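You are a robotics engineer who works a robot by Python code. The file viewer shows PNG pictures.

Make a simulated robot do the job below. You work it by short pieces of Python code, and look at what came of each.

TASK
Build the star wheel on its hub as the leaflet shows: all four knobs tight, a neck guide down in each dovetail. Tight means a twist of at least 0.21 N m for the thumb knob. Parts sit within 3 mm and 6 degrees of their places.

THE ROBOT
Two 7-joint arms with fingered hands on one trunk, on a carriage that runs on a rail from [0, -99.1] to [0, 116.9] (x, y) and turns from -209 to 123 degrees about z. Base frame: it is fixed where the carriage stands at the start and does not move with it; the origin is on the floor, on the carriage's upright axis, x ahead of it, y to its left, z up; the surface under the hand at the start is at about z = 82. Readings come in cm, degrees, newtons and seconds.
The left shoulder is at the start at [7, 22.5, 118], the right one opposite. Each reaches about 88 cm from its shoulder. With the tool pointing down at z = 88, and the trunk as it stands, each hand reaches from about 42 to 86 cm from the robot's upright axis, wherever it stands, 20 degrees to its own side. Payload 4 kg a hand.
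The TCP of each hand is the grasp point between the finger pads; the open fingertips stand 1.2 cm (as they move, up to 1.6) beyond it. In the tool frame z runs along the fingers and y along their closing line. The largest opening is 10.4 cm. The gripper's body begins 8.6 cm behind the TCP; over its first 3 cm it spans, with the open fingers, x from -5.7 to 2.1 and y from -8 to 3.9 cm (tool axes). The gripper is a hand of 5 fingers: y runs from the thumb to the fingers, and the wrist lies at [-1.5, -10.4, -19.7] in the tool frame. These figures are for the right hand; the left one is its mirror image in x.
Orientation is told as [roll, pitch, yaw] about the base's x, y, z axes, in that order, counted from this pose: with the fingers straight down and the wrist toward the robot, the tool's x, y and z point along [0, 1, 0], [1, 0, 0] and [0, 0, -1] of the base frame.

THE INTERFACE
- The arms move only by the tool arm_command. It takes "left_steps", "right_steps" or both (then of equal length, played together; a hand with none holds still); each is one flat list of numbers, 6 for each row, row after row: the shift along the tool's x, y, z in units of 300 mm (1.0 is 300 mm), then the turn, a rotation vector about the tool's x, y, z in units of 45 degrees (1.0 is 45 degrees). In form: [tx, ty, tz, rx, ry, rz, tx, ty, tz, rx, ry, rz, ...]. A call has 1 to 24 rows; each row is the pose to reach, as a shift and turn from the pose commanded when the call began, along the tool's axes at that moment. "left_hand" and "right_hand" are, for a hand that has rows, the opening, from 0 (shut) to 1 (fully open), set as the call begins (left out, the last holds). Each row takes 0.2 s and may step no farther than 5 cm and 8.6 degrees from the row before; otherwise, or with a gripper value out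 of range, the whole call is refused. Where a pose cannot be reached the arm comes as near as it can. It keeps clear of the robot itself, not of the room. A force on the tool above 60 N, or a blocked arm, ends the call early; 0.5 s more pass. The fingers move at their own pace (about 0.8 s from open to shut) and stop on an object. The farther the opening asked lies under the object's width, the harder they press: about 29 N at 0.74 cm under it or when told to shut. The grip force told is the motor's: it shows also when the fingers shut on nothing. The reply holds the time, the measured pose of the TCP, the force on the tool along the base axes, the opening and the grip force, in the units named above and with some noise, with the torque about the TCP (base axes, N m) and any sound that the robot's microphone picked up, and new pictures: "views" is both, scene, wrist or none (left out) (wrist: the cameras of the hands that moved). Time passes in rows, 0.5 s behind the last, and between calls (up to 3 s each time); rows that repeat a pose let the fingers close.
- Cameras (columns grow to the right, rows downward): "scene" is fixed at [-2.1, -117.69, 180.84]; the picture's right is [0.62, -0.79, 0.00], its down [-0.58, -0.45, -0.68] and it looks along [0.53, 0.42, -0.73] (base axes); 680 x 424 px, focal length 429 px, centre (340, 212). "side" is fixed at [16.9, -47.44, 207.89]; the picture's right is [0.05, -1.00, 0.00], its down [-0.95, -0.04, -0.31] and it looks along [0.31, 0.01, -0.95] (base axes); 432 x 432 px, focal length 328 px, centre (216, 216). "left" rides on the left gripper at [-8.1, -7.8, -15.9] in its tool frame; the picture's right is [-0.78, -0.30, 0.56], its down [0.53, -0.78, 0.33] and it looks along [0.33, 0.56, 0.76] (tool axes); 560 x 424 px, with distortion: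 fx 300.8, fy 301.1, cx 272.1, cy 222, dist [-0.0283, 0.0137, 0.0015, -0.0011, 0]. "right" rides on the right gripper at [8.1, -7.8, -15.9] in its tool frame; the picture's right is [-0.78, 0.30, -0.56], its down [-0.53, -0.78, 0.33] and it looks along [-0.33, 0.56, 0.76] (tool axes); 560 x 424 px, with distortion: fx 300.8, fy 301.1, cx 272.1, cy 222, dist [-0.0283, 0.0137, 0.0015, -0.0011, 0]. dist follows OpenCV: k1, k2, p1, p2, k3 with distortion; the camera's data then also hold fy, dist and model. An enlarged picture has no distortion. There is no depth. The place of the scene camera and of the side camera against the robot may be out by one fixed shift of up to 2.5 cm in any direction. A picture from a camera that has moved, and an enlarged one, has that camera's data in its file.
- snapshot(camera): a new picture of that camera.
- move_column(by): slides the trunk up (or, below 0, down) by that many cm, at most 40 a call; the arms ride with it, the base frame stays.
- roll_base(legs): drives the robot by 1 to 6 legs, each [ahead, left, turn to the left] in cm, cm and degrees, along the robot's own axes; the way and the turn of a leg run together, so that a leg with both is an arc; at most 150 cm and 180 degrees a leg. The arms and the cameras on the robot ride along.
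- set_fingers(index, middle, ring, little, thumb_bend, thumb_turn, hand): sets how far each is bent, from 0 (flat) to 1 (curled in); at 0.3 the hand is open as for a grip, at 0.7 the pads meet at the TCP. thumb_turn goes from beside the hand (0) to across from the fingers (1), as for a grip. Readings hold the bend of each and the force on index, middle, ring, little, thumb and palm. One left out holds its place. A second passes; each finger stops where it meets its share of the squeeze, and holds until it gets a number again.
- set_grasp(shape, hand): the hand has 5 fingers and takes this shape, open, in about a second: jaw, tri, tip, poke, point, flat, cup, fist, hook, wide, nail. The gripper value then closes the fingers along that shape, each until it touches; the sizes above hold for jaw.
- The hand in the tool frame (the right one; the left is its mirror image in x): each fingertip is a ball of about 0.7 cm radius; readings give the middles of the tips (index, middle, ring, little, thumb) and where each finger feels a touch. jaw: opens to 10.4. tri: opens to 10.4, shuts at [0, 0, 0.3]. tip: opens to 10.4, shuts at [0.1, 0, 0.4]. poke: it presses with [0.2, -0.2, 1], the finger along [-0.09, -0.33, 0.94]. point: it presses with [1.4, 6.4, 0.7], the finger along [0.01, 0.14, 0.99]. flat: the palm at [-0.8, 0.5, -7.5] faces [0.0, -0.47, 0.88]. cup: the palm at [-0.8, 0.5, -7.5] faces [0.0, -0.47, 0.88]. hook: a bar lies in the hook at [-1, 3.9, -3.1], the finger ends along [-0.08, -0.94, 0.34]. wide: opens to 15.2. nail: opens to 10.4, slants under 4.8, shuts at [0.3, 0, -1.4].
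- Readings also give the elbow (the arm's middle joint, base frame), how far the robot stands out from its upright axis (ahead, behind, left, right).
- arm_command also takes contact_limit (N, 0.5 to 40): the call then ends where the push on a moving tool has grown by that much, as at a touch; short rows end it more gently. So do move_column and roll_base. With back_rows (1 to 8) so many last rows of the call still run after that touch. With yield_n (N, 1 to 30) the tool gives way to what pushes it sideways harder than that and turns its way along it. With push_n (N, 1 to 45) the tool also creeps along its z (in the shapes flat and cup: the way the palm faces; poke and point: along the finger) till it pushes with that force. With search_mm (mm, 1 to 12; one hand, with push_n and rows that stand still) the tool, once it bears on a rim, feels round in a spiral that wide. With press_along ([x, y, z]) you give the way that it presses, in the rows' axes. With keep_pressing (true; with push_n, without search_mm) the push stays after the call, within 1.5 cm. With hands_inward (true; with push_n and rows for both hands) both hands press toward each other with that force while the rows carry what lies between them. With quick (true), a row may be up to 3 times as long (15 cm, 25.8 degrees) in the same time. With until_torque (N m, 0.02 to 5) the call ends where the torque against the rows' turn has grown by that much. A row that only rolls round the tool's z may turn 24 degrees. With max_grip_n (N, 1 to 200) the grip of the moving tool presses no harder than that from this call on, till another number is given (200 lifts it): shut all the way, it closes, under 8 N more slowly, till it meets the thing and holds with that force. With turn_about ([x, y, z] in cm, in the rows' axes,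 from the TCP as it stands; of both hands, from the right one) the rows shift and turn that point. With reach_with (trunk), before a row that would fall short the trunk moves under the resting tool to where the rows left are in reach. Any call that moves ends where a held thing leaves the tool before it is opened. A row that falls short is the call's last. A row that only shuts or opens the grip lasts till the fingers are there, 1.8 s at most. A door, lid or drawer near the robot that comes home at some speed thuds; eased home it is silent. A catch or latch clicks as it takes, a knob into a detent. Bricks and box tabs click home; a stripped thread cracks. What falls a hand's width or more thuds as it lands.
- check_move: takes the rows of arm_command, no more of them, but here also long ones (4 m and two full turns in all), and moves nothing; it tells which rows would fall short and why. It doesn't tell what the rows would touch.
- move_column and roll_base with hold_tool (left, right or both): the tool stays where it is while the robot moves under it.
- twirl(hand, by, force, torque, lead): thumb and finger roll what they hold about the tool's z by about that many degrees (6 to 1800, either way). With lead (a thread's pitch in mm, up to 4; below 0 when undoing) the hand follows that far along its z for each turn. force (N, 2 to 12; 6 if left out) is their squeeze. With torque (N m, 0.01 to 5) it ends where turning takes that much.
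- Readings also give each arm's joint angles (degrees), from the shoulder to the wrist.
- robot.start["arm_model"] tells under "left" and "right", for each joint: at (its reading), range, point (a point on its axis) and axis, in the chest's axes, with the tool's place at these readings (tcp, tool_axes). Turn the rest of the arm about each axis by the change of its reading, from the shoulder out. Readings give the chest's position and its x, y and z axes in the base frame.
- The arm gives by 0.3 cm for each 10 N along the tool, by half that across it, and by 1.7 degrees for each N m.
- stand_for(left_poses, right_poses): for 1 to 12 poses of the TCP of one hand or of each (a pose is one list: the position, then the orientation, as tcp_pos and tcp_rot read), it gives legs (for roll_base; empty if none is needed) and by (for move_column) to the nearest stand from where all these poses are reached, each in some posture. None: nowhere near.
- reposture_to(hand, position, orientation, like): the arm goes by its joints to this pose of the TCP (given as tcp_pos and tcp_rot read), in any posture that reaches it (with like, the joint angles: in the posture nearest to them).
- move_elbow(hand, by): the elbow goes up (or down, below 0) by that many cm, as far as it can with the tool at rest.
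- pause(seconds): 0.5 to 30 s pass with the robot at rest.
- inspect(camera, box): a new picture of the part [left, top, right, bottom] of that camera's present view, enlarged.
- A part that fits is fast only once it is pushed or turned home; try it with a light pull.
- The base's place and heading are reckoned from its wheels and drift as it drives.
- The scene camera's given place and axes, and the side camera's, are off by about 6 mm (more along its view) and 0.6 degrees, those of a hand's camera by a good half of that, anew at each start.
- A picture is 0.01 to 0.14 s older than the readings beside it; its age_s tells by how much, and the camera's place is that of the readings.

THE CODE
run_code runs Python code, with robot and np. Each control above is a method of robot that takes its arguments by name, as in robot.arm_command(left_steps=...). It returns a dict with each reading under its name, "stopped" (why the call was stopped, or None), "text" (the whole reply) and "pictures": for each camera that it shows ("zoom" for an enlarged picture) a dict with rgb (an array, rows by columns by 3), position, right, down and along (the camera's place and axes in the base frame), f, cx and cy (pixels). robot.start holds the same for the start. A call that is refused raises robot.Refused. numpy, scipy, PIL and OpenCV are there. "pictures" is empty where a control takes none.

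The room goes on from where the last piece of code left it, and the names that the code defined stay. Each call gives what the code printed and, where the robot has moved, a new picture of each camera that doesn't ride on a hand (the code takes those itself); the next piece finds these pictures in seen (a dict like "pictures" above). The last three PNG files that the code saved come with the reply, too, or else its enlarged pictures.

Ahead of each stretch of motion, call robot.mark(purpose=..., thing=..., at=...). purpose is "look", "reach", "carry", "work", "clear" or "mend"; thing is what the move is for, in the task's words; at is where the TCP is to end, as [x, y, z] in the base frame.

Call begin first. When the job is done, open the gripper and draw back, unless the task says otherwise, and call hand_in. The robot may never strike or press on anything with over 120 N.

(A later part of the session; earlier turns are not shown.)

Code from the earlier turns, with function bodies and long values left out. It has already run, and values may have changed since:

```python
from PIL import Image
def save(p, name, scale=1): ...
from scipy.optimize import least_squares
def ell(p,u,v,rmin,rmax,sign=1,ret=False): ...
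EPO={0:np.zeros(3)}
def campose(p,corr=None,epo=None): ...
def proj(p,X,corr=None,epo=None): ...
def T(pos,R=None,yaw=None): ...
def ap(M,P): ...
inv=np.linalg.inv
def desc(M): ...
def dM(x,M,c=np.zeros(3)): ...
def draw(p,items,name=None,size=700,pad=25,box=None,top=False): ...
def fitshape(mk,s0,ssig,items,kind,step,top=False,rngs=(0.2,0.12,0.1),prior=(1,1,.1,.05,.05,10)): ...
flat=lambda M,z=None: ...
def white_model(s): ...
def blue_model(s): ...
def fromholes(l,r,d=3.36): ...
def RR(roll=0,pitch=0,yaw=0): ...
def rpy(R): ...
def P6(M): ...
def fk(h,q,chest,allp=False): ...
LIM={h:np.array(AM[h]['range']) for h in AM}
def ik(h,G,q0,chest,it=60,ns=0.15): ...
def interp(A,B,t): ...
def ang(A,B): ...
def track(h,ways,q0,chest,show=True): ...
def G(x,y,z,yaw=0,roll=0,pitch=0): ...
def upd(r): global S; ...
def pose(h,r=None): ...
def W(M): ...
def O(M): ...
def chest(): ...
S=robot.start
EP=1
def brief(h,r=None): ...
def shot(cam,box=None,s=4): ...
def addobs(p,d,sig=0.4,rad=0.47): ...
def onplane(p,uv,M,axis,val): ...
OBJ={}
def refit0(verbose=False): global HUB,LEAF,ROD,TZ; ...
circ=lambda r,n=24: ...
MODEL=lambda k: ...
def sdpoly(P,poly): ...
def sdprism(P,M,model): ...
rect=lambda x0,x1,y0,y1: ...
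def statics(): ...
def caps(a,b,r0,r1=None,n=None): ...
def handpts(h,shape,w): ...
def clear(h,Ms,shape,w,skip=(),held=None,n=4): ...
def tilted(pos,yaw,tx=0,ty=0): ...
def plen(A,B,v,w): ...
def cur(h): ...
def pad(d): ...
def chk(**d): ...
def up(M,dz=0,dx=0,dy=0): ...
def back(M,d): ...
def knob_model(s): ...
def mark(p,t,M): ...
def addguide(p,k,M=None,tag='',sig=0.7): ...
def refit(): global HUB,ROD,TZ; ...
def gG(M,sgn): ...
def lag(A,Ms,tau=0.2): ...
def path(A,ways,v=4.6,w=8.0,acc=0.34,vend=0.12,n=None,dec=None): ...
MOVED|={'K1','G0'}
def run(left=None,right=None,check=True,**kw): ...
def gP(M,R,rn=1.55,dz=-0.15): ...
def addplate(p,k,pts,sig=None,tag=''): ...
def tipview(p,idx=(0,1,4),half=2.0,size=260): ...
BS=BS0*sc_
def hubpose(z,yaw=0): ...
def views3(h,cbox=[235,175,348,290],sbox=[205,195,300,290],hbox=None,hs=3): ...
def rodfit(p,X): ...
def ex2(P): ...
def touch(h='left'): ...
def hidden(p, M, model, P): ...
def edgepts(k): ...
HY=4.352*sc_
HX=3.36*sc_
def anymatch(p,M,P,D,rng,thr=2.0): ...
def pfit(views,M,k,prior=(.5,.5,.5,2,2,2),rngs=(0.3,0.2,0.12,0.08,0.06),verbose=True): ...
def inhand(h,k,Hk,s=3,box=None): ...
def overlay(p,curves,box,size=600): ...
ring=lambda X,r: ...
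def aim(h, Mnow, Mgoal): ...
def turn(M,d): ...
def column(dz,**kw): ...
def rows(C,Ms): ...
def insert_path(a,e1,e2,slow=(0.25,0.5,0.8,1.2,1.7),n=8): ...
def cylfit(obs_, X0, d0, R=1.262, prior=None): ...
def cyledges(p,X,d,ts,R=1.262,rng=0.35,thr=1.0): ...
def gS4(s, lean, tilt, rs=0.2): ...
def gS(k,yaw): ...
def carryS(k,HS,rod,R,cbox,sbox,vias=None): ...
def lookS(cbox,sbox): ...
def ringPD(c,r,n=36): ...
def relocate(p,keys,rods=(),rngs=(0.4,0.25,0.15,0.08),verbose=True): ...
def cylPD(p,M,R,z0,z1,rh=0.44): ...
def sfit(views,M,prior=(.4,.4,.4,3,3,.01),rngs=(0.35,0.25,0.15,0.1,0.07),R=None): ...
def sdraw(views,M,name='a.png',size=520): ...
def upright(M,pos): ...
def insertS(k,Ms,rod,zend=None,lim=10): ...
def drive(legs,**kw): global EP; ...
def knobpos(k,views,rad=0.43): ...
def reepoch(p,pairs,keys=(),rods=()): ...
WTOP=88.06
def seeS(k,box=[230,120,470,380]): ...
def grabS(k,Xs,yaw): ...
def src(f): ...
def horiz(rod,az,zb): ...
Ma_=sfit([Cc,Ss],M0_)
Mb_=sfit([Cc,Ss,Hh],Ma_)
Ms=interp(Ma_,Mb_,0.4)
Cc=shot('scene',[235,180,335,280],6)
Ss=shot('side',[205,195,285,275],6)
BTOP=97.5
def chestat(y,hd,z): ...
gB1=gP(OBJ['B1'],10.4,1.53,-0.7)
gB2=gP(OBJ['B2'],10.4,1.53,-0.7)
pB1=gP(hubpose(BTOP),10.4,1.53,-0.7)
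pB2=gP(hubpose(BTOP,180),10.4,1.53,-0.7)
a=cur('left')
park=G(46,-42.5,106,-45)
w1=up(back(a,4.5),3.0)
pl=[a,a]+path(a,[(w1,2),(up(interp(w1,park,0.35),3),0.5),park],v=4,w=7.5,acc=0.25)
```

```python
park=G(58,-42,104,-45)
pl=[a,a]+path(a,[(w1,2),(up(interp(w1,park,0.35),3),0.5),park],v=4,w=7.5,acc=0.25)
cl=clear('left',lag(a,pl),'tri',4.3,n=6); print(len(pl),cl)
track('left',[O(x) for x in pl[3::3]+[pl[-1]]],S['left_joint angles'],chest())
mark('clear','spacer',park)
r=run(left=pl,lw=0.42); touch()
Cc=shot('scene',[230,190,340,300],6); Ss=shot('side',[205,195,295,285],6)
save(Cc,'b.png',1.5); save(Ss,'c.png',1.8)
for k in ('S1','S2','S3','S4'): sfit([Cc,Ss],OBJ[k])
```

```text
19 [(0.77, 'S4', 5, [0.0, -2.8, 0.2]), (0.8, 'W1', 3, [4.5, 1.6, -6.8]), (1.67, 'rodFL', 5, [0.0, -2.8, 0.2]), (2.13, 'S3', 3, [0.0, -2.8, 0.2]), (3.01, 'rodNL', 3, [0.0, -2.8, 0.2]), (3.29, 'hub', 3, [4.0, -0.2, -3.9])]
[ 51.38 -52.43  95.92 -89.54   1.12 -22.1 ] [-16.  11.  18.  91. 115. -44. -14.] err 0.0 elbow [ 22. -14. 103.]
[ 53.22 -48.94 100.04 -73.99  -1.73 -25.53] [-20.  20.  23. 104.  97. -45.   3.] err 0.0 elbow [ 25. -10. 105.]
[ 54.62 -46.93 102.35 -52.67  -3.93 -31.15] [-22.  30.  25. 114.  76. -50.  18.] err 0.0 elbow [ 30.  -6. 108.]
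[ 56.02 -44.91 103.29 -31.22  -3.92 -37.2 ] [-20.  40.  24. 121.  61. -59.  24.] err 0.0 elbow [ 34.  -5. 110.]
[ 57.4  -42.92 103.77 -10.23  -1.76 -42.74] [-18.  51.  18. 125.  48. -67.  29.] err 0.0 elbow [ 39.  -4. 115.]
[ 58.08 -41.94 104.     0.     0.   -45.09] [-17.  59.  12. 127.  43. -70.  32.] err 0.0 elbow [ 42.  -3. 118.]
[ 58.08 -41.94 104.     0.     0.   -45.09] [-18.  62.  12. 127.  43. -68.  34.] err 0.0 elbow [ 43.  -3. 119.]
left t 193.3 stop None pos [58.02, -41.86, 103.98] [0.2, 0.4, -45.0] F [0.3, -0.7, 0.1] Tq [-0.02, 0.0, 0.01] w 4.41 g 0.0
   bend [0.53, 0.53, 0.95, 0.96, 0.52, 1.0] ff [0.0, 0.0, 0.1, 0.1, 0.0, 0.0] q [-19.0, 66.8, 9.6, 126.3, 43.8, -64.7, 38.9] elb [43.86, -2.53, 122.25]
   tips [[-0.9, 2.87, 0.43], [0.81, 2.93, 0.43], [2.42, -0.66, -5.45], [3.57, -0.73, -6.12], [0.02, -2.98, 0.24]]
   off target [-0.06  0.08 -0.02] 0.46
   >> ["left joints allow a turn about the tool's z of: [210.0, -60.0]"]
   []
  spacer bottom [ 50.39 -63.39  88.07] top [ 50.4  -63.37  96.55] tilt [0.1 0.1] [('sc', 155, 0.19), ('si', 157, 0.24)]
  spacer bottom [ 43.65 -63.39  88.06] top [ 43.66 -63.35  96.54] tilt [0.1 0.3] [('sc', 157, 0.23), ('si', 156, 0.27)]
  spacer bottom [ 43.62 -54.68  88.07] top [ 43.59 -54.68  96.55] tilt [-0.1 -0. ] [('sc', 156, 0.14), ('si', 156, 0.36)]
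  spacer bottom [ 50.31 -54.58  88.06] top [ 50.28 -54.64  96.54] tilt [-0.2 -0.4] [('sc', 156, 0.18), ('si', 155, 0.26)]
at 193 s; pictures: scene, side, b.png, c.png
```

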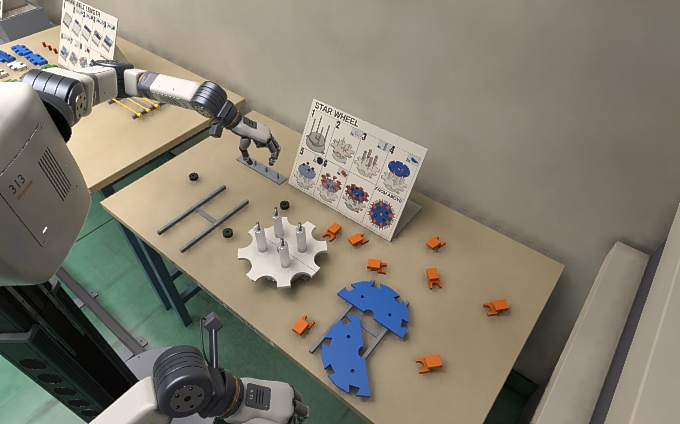

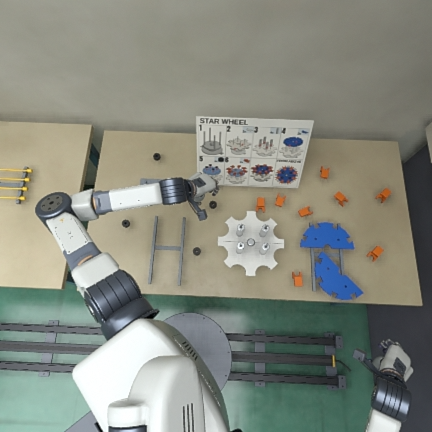

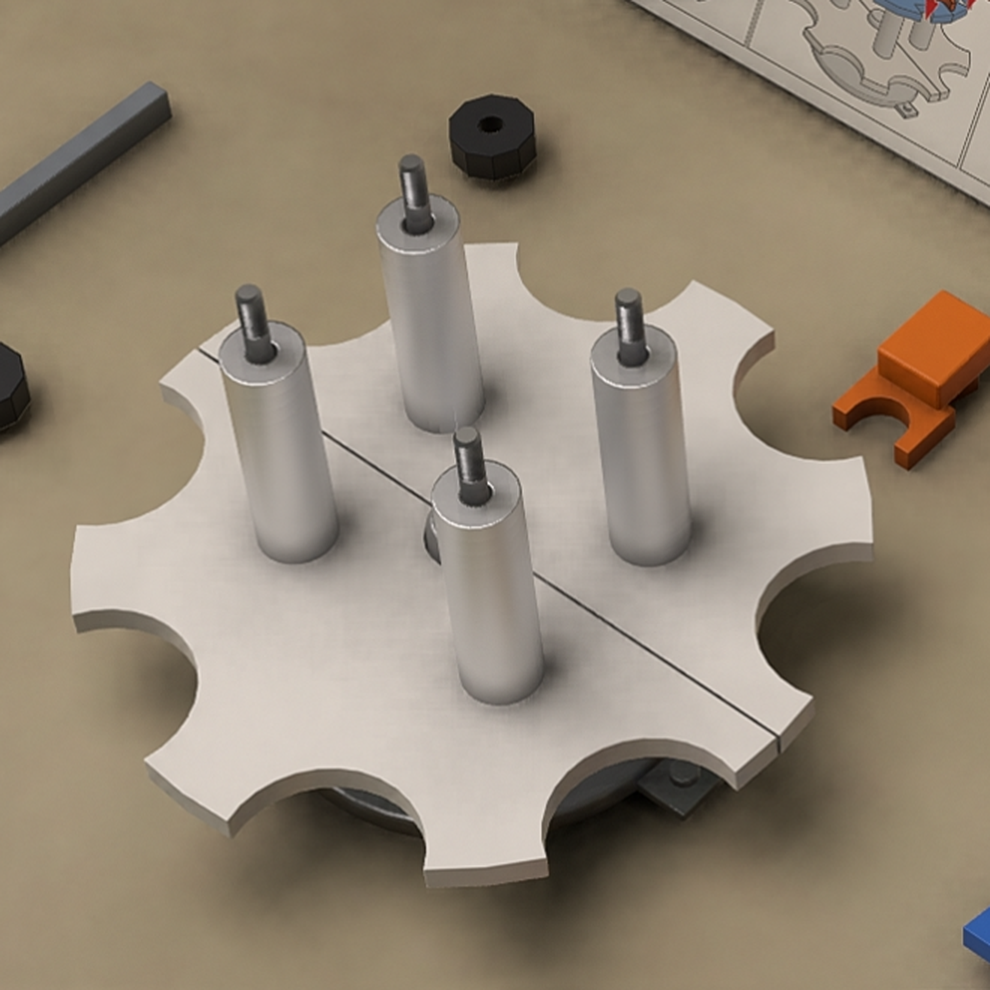

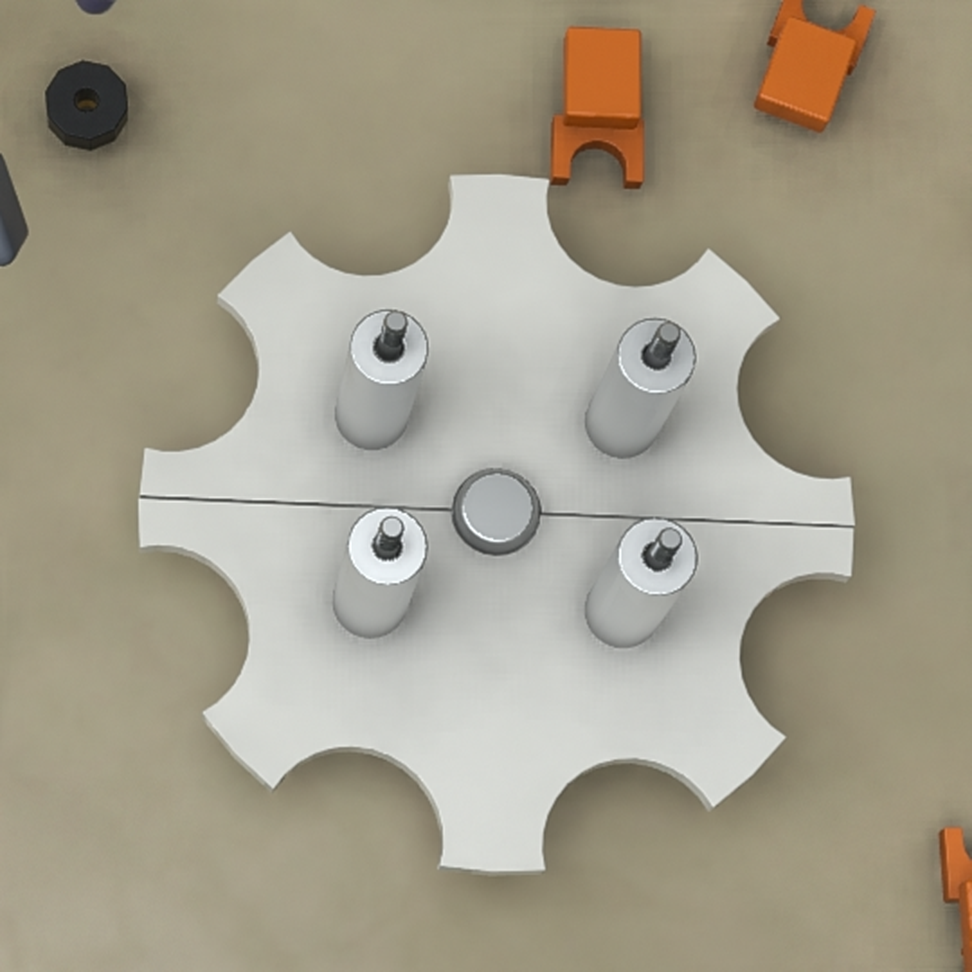

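```python
for k in ('S1','S2','S3','S4'): OBJ[k]=T([*OBJ[k][:2,3],WTOP])
mark('reach','blue half',gB1)
r=drive([[9.52,-13.6,30]])
Hr=shot('right',None,2); Hl=shot('left',None,2); save(Hr,'a.png'); save(Hl,'b.png')
```

```text
left t 195.7 stop None pos [54.6, -28.45, 103.95] [-0.1, 0.1, -15.1] F [0.0, -0.5, -0.5] Tq [0.0, 0.04, 0.0] w 4.41 g 0.1
   bend [0.53, 0.53, 0.95, 0.96, 0.52, 1.0] ff [0.0, 0.0, 0.0, 0.0, 0.0, 0.0] q [-19.1, 66.8, 9.7, 126.3, 43.9, -64.6, 38.9] elb [23.02, -1.32, 122.36]
   tips [[-0.9, 2.87, 0.43], [0.81, 2.93, 0.43], [2.42, -0.66, -5.45], [3.57, -0.73, -6.12], [0.02, -2.98, 0.24]]
right t 195.7 stop None pos [39.39, -97.56, 105.24] [0.0, -0.1, -19.6] F [0.6, -0.2, -0.6] Tq [0.0, -0.04, -0.02] w 4.18 g 0.1
   bend [0.54, 0.54, 0.95, 0.96, 0.53, 1.0] ff [0.1, 0.0, 0.0, 0.1, 0.0, 0.1] q [22.4, 52.0, -22.1, 115.6, 39.0, -77.4, 33.6] elb [-0.85, -101.87, 115.95]
   tips [[0.89, 2.75, 0.43], [-0.83, 2.76, 0.35], [-2.45, -0.74, -5.45], [-3.75, -0.86, -6.26], [-0.02, -2.83, 0.25]]
None [-0.42, -50.13, -20.1] [-0.06, -50.24, 135.09] []
at 196 s; pictures: scene, side, a.png, b.png
```

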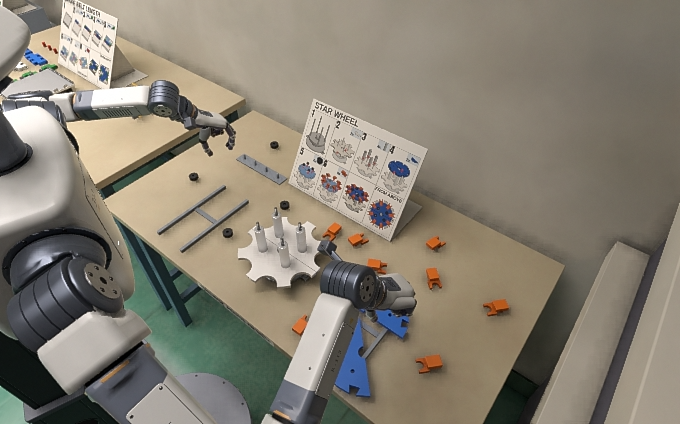

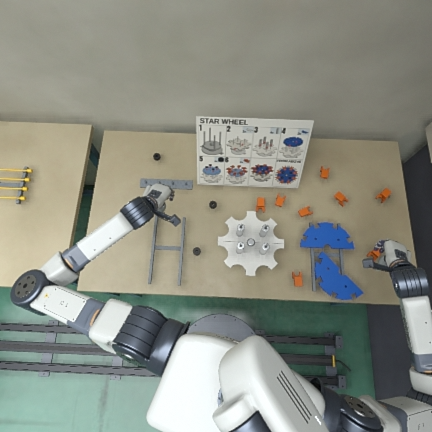

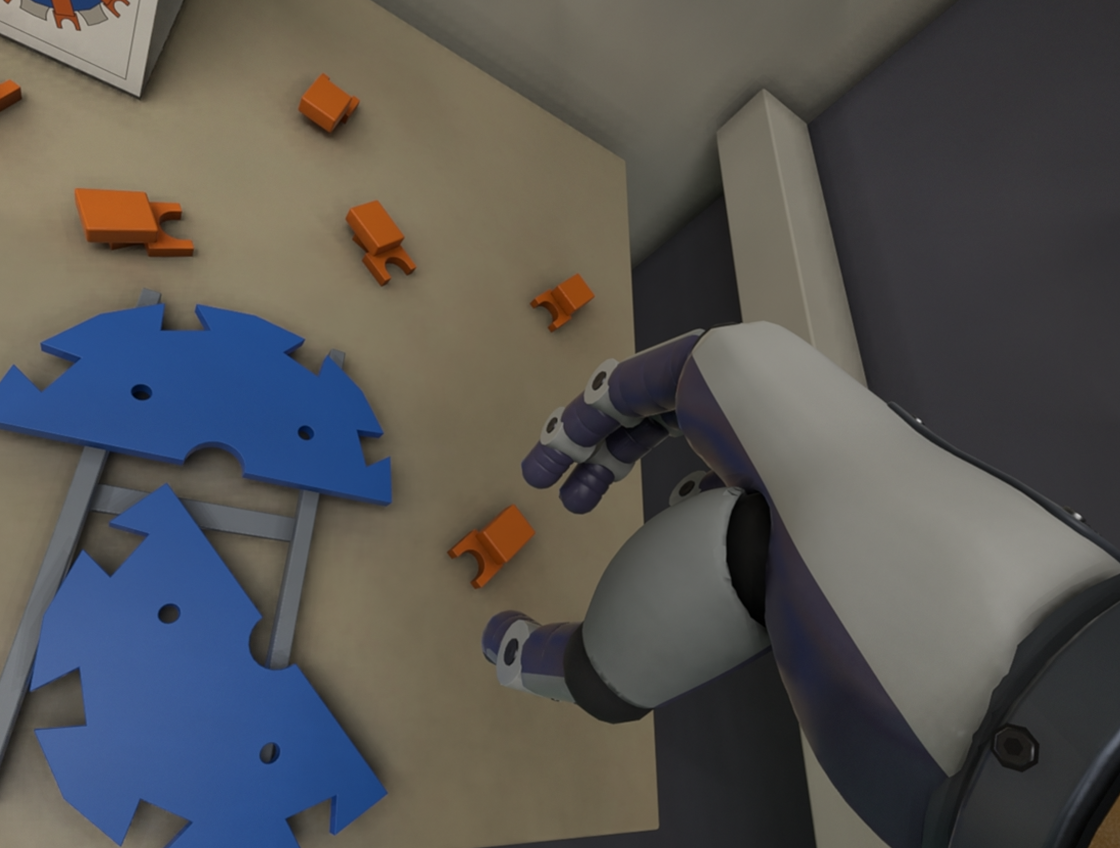

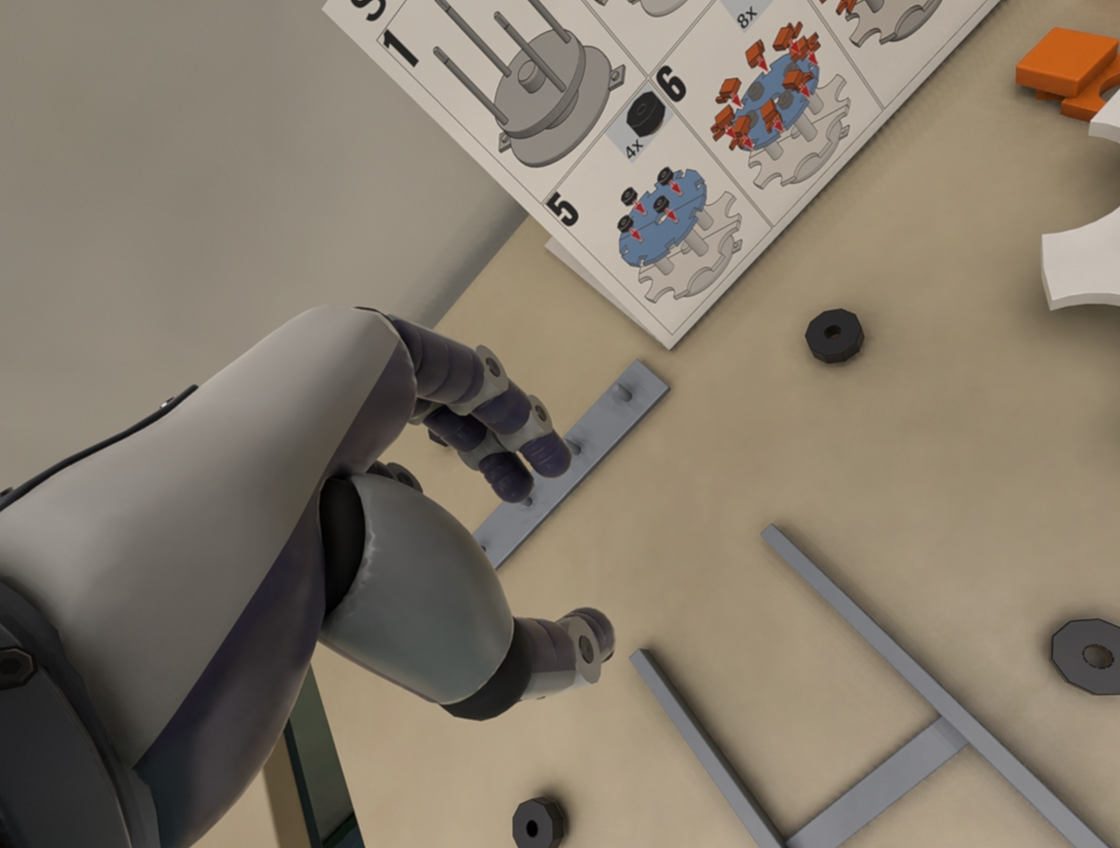

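```python
Hr=shot('right',[0,100,280,424],3)
print(EPO)
prs=[]
for k in ('B1','B2'):
    for sy in (1,-1):
        X=ap(OBJ[k],[HX,sy*HY,0]); u=proj(Hr,X); r0=0.485*Hr['f']/np.linalg.norm(X-campose(Hr)[1])
        prs.append((X,u,r0))
Image.fromarray(draw(Hr,[(OBJ[k],MODEL(k)) for k in ('B1','B2')],None,900,top=True)).save('a.png')
relocate(Hr,['B1','B2'],rngs=(0.8,0.5,0.3,0.15,0.08))
Image.fromarray(draw(Hr,[(OBJ[k],MODEL(k)) for k in ('B1','B2')],None,900,top=True)).save('b.png')
for k in ('K1','K2','K4'):
    X=ap(OBJ[k],[0,0,1.85]); u=proj(Hl,X); r0=0.43*Hl['f']/np.linalg.norm(X-campose(Hl)[1]); print(k,u,r0)
```

```text
{0: array([0., 0., 0.]), 1: array([ 0.117,  0.231, -0.002]), 2: array([-0.145, -0.146,  0.002]), 3: array([-0.145, -0.146,  0.002])}
  reloc [ 0.01 -0.14 -0.29] [-0.06  0.23  0.06] 890 0.23
K1 [1097.462  658.765] 7.227497718562217
K2 [832.645 332.579] 6.293598415456996
K4 [530.332 828.355] 5.884608677278795
at 196 s; pictures: a.png, b.png
```

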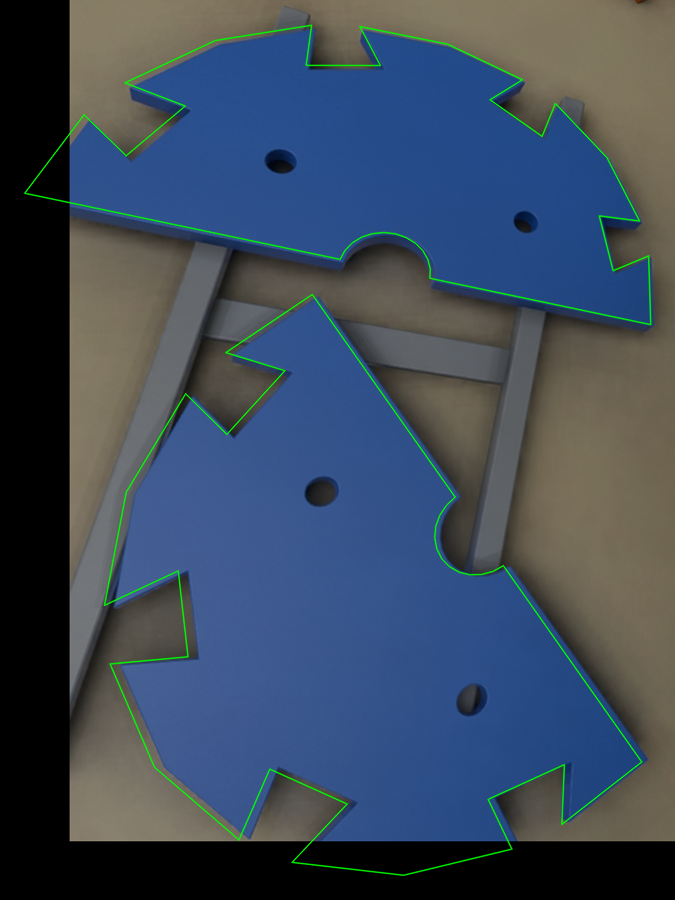

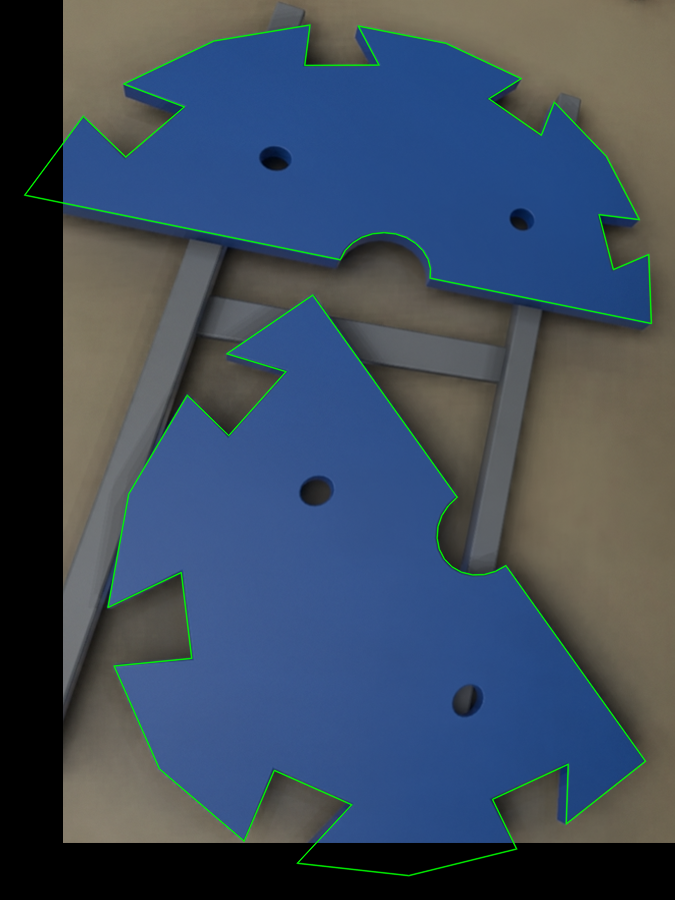

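```python
prsR=[(X,proj(Hr,X)) for X in [ap(OBJ[k],[x_,y_,0]) for k in ('B1','B2') for x_,y_ in ((HX,HY),(HX,-HY),(10,0))]]
prsL=[]
for k in ('K2','K4'):
    X=ap(OBJ[k],[0,0,1.85]); u=proj(Hl,X); r0=0.43*Hl['f']/np.linalg.norm(X-campose(Hl)[1]); e=ell(Hl,*u,0.3*r0,1.9*r0); e=ell(Hl,*e,0.3*r0,1.5*r0); prsL.append((X,np.array(e))); print(k,u,e)
def reepoch2(L):
    e0=EPO[EP].copy()
    def res(x):
        EPO[EP]=e0+x[:3]; o=[x[:3]/[0.3,0.8,np.radians(0.5)]]
        for i,(p,prs) in enumerate(L):
            p['dp']=x[3+6*i:9+6*i]; o+=[(proj(p,X)-uv)/1.0 for X,uv in prs]+[p['dp'][:3]/np.radians(0.2),p['dp'][3:]/0.12]
        return np.concatenate(o)
    s=least_squares(res,np.zeros(3+6*len(L)),x_scale='jac'); res(s.x); print('epoch',EPO[EP][:2],np.degrees(EPO[EP][2]),[(np.degrees(p['dp'][:3]).round(2),p['dp'][3:].round(2)) for p,_ in L])
reepoch2([(Hr,prsR),(Hl,prsL)])
gB1=gP(OBJ['B1'],10.4,1.53,-0.55)
a=cur('right'); hv=up(gB1,3.2)
pl=path(a,[(up(gB1,9),0.5),hv],v=4.2,acc=0.25,dec=0.2)
print(len(pl),clear('right',lag(a,pl),'tri',10.2),clear('right',[gB1],'tri',10.0))
```

```text
K2 [832.645 332.579] (np.float64(832.669180498433), np.float64(331.66646344290206))
K4 [530.332 828.355] (np.float64(532.1395873982784), np.float64(828.7212464864383))
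epoch [-0.016  0.126] -0.06504976724029582 [(array([ 0.05, -0.13, -0.12]), array([0.04, 0.03, 0.06])), (array([-0.01,  0.03, -0.05]), array([-0.02, -0.02,  0.02]))]
10 [(2.11, 'B1', 23, [-0.0, -5.8, 0.2]), (2.89, 'B2', 23, [-0.0, -5.8, 0.2]), (4.05, 'table', 23, [0.7, 5.8, 0.4]), (4.7, 'rails', 23, [-1.0, 5.8, 0.4])] [(0.21, 'B1', 0, [0.2, -5.4, -1.0]), (0.72, 'table', 0, [0.7, 5.7, 0.4]), (1.92, 'B2', 0, [0.1, -5.6, -0.4]), (3.22, 'rails', 0, [-2.6, 3.4, -3.1])]
at 196 s; pictures: none, as the robot has not moved
```

```python
gB1=OBJ['B1']@T([5.92,0,-0.55],RR(0,0,0)); hv=up(gB1,3.0)
pl=path(cur('right'),[(up(gB1,9),0.5),hv],v=4.2,acc=0.25,dec=0.2)
mark('reach','blue half',gB1)
r=run(right=pl,rw=0.99); touch('right')
Hr=shot('right',[0,100,400,424],3)
Mh=pfit([Hr],OBJ['B1'],'B1',prior=(.5,.5,.1,.3,.3,2))
Image.fromarray(draw(Hr,[(Mh,MODEL('B1'))],None,1000,top=True,box=[0,0,1200,972])).save('a.png')
print(desc(OBJ['B1']), ap(inv(W(pose('right')))@Mh,[[1.53,0,0],[10.4,0,0]]))
```

```text
right t 198.0 stop None pos [53.08, -88.87, 86.98] [-0.1, 0.0, 0.1] F [0.3, -0.1, -0.2] Tq [-0.01, -0.02, 0.02] w 10.31 g 0.1
   bend [0.31, 0.3, 0.95, 0.96, 0.3, 0.97] ff [0.1, 0.0, 0.0, 0.0, 0.0, 0.1] q [32.1, 26.0, -40.3, 74.8, 33.9, -51.0, 8.2] elb [10.52, -92.79, 109.48]
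   tips [[0.87, 5.72, 0.31], [-0.86, 5.94, 0.44], [-2.45, -0.74, -5.45], [-3.75, -0.86, -6.26], [0.0, -5.96, 0.23]]
   off target [0.04 0.13 0.07] 0.1
   >> ["right joints allow a turn about the tool's z of: [120.0, -70.0]"]
   []
[ 46.94 -89.04  84.47   0.22  -0.03  -0.15] [('ri', 439, 0.07)] holes [[50.34, -84.65, 84.49], [50.32, -93.44, 84.46]]
[ 47.01 -88.94  84.46   0.     0.     0.01] [[-0.229 -4.491  2.505]
 [-0.258  4.379  2.501]]
at 198 s; pictures: scene, side, a.png
```

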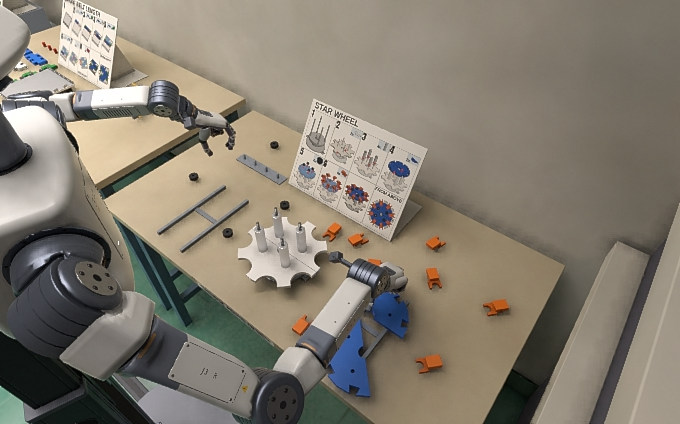

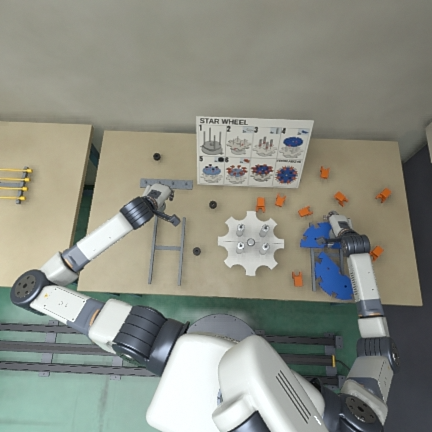

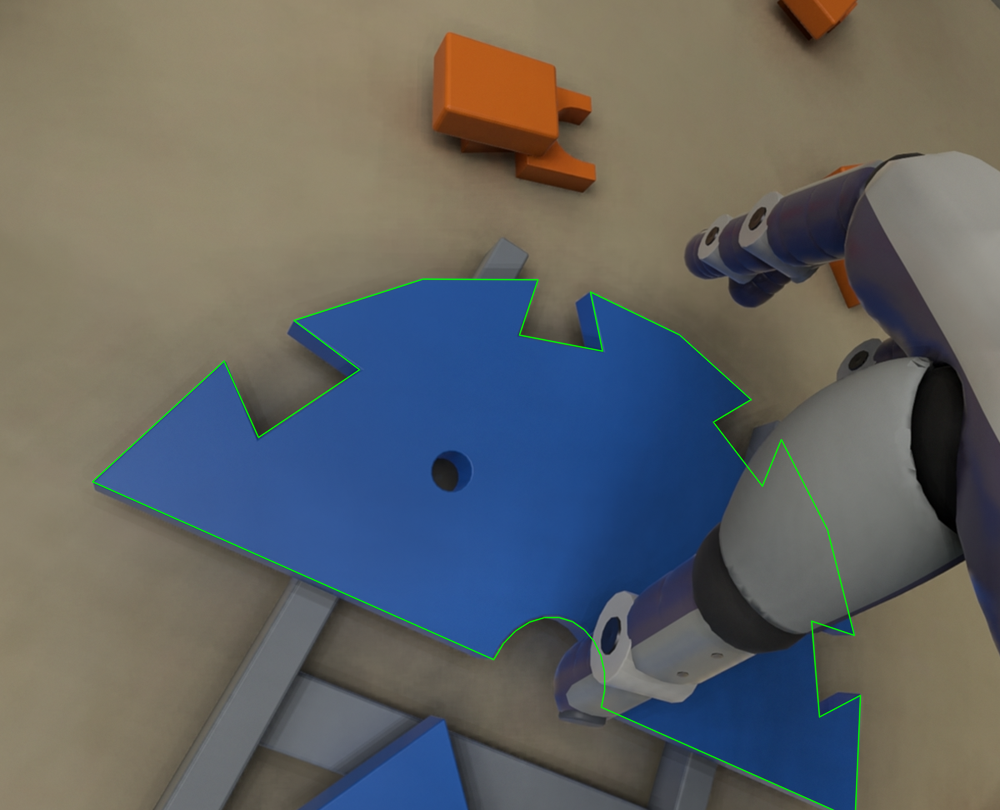

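```python
def cmdfor(h,Mgoal):
    # command that brings the measured tool to Mgoal, given the present offset between command and reading
    return T(Mgoal[:3,3]+(cur(h)[:3,3]-W(pose(h))[:3,3])*0.7,Mgoal[:3,:3])
g=cmdfor('right',flat(Mh,84.46)@T([5.92,0,-0.52],RR(0,0,0)))
r=run(right=path(cur('right'),[(up(g,1.8),0.5),g],v=1.2,dec=0.2),quiet=True); print(r['right_tcp_pos'],r['right_contact_force'],r['right_finger forces'])
assert np.linalg.norm(r['right_contact_force'])<3
r=run(right=[cur('right')]*3,rw=0,max_grip_n=18,check=False); touch('right')
HB=inv(W(pose('right')))@Mh
HB,Hr=inhand('right','B1',HB)
Image.fromarray(draw(Hr,[(W(pose('right'))@HB,MODEL('B1'))],None,1000,top=True,box=[0,0,1050,972])).save('a.png')
```

```text
>> ["right joints allow a turn about the tool's z of: [110.0, -70.0]"]
[52.86, -89.12, 83.93] [0.5, -0.1, 0.6] [0.0, 0.1, 0.0, 0.1, 0.0, 0.1]
right t 201.1 stop None pos [52.85, -89.16, 83.98] [-0.2, 0.0, 0.1] F [0.5, -1.1, 0.1] Tq [0.01, 0.01, -0.03] w 8.93 g 17.7
   bend [0.34, 0.39, 0.97, 0.99, 0.37, 0.98] ff [6.8, 9.5, 0.1, 0.0, 16.5, 0.0] q [31.4, 24.5, -40.8, 69.8, 34.0, -46.5, 6.2] elb [10.68, -91.66, 109.04]
   tips [[0.92, 5.09, 0.56], [-0.92, 4.79, 0.45], [-2.51, -0.65, -5.91], [-3.6, -0.89, -6.57], [-0.03, -4.86, 0.45]]
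   off target [-0.08 -0.    0.06] 0.2
   >> ["right joints allow a turn about the tool's z of: [110.0, -70.0]"]
   ['right_touch: [[0.83, 4.35, -0.42], [-0.77, 4.43, 0.43], -, -, [-0.02, -4.36, -0.14]]']
[ 46.87 -89.07  84.5    0.1    0.12  -0.29] [('ri', 379, 0.09)] holes [[50.28, -84.7, 84.5], [50.24, -93.48, 84.49]]
  in hand [[0.01, -4.32, -0.52], [-0.04, 4.53, -0.5], [4.4, -2.44, -0.54], [-4.4, -2.49, -0.49]]
at 201 s; pictures: scene, side, a.png
```

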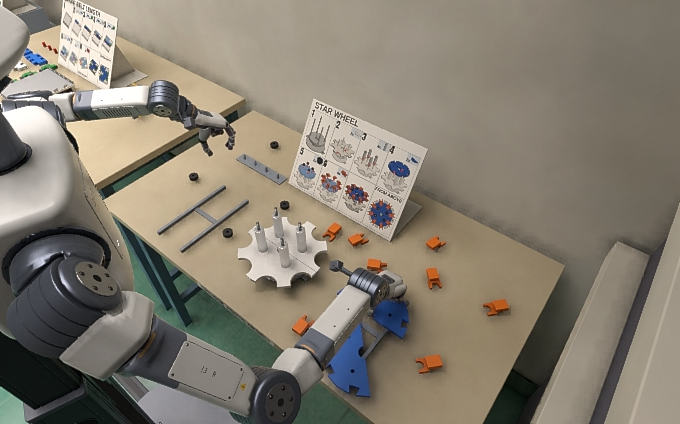

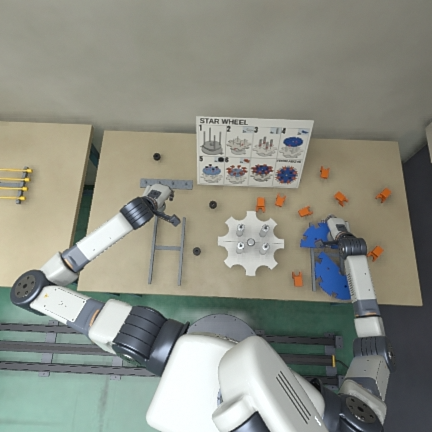

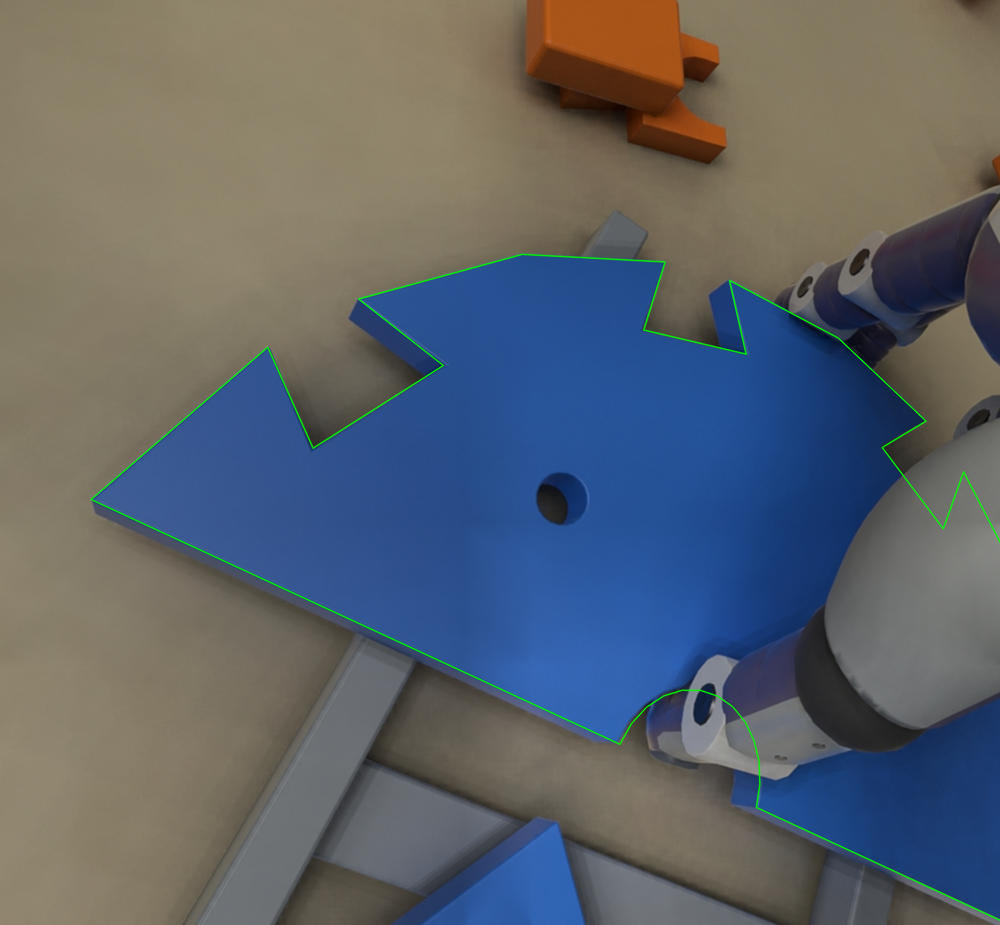

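```python
a=cur('right'); MOVED.add('B1')
pB1=hubpose(BTOP)@inv(HB)
mark('carry','blue half',pB1)
r=run(right=[up(a,z_) for z_ in (0.3,0.9,1.8,2.6,3.0)]); touch('right')
HB,Hr=inhand('right','B1',HB)
Image.fromarray(draw(Hr,[(W(pose('right'))@HB,MODEL('B1'))],None,1000,top=True,box=[0,0,1050,972])).save('a.png')
```

```text
right t 202.5 stop None pos [53.14, -89.12, 86.99] [-0.2, -0.1, 0.1] F [0.3, -0.6, -2.0] Tq [-0.02, -0.03, -0.02] w 8.93 g 18.1
   bend [0.35, 0.39, 1.0, 1.0, 0.37, 0.98] ff [6.4, 10.7, 0.0, 0.1, 17.5, 0.0] q [32.1, 26.0, -40.0, 74.6, 34.1, -50.8, 7.7] elb [10.63, -92.62, 109.71]
   tips [[0.72, 5.02, 0.55], [-0.92, 4.79, 0.45], [-2.56, -0.52, -6.44], [-3.73, -0.64, -7.11], [-0.03, -4.86, 0.45]]
   off target [0.24 0.04 0.05] 0.17
   >> ["right joints allow a turn about the tool's z of: [120.0, -70.0]"]
   ['right_touch: [[0.78, 4.23, -0.37], [-0.77, 4.29, 0.41], -, -, [0.03, -4.39, -0.16]]']
[ 47.05 -89.07  87.37  -0.71   0.2   -0.24] [('ri', 375, 0.06)] holes [[50.45, -84.7, 87.3], [50.42, -93.48, 87.41]]
  in hand [[-0.02, -4.43, -0.38], [-0.07, 4.42, -0.33], [4.37, -2.56, -0.33], [-4.43, -2.6, -0.41]]
at 203 s; pictures: scene, side, a.png
```

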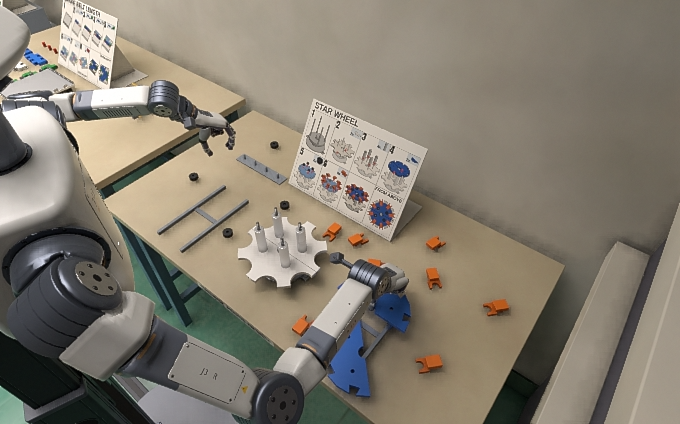

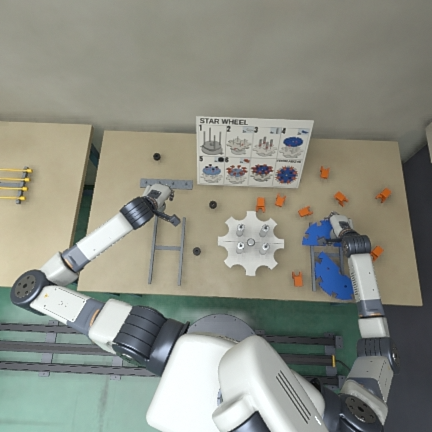

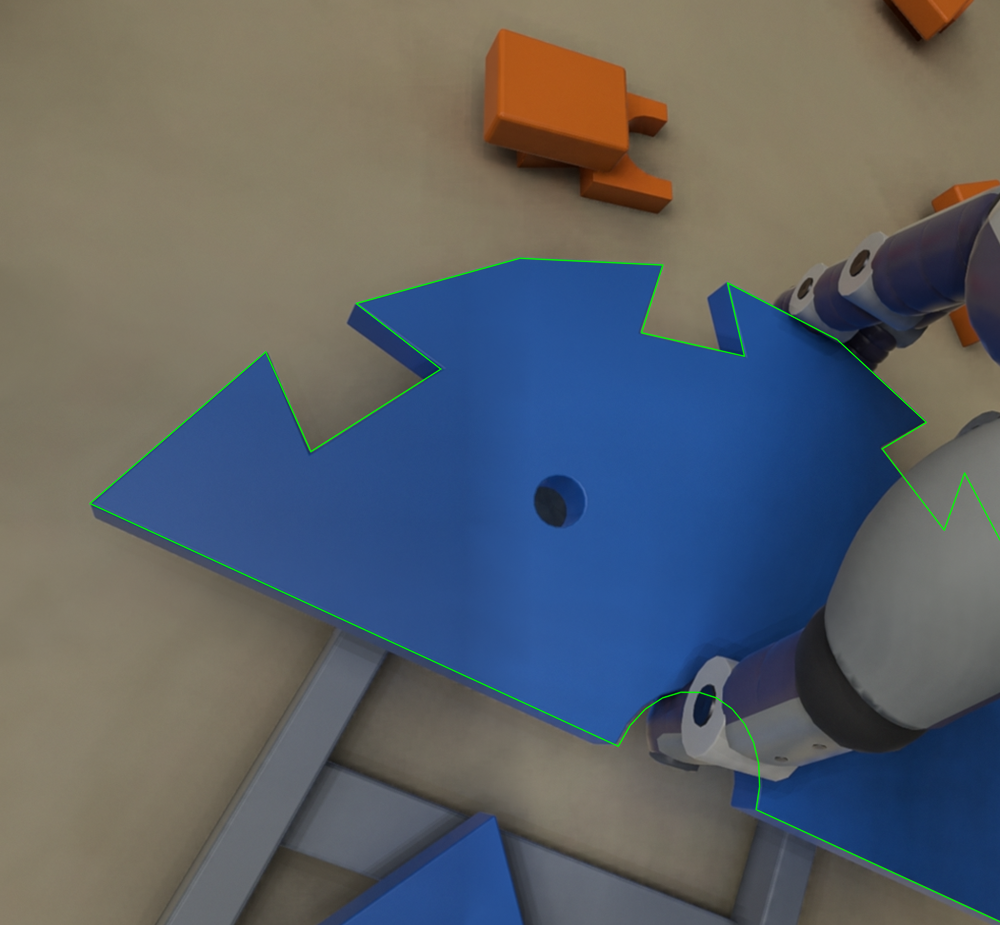

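```python
a=cur('right'); hv=hubpose(HUB[2]+0.97+1.1)@inv(HB)
pl=path(a,[(up(a,hv[2,3]-a[2,3]+1.5,0,5),7),(up(hv,1.2,0,-3),0.5),hv],v=3.6,acc=0.2,dec=0.15)
cl=clear('right',lag(a,pl),'tri',8.9,held=('B1',HB),skip=('table','rails','B2')); print(len(pl),cl)
assert cl[0][0]>0.7
r=run(right=pl); touch('right')
Hr=shot('right',[0,100,400,424],3); Cc=shot('scene',[235,170,355,290],6); Ss=shot('side',[205,185,305,285],6)
save(Hr,'a.png'); save(Cc,'b.png',1.3); save(Ss,'c.png',1.5)
```

```text
16 [(1.87, 'rodFL', 28, [7.6, -1.9, 0.7]), (2.28, 'rodFR', 19, [9.5, -3.0, 0.7]), (3.23, 'rodNR', 35, [-4.4, -5.9, 0.6]), (3.27, 'rodNL', 35, [4.3, -5.9, 0.6])]
right t 204.6 stop stopped in row 9 (right hand): the held thing left the tool; the commanded pose is now the measured one pos [52.84, -81.6, 101.39] [0.0, -0.1, -0.1] F [-0.6, -0.6, -0.1] Tq [-0.02, -0.02, 0.03] w 3.62 g 0.1
   bend [0.46, 0.57, 0.95, 0.96, 0.62, 1.0] ff [0.0, 0.1, 0.0, 0.0, 0.1, 0.0] q [38.5, 24.9, -40.2, 96.8, 30.5, -75.5, 21.4] elb [13.82, -92.83, 111.39]
   tips [[0.92, 3.83, 0.4], [-0.97, 2.41, 0.47], [-2.53, -0.69, -5.72], [-3.68, -0.81, -6.2], [0.0, -1.97, 0.31]]
   off target [ -0.22 -22.61   0.5 ] 0.65
   >> ["right joints allow a turn about the tool's z of: [90.0, -140.0]", 'stopped in row 9 (right hand): the held thing left the tool; the commanded pose is now the measured one']
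   []
at 206 s; pictures: scene, side, a.png, b.png, c.png
```

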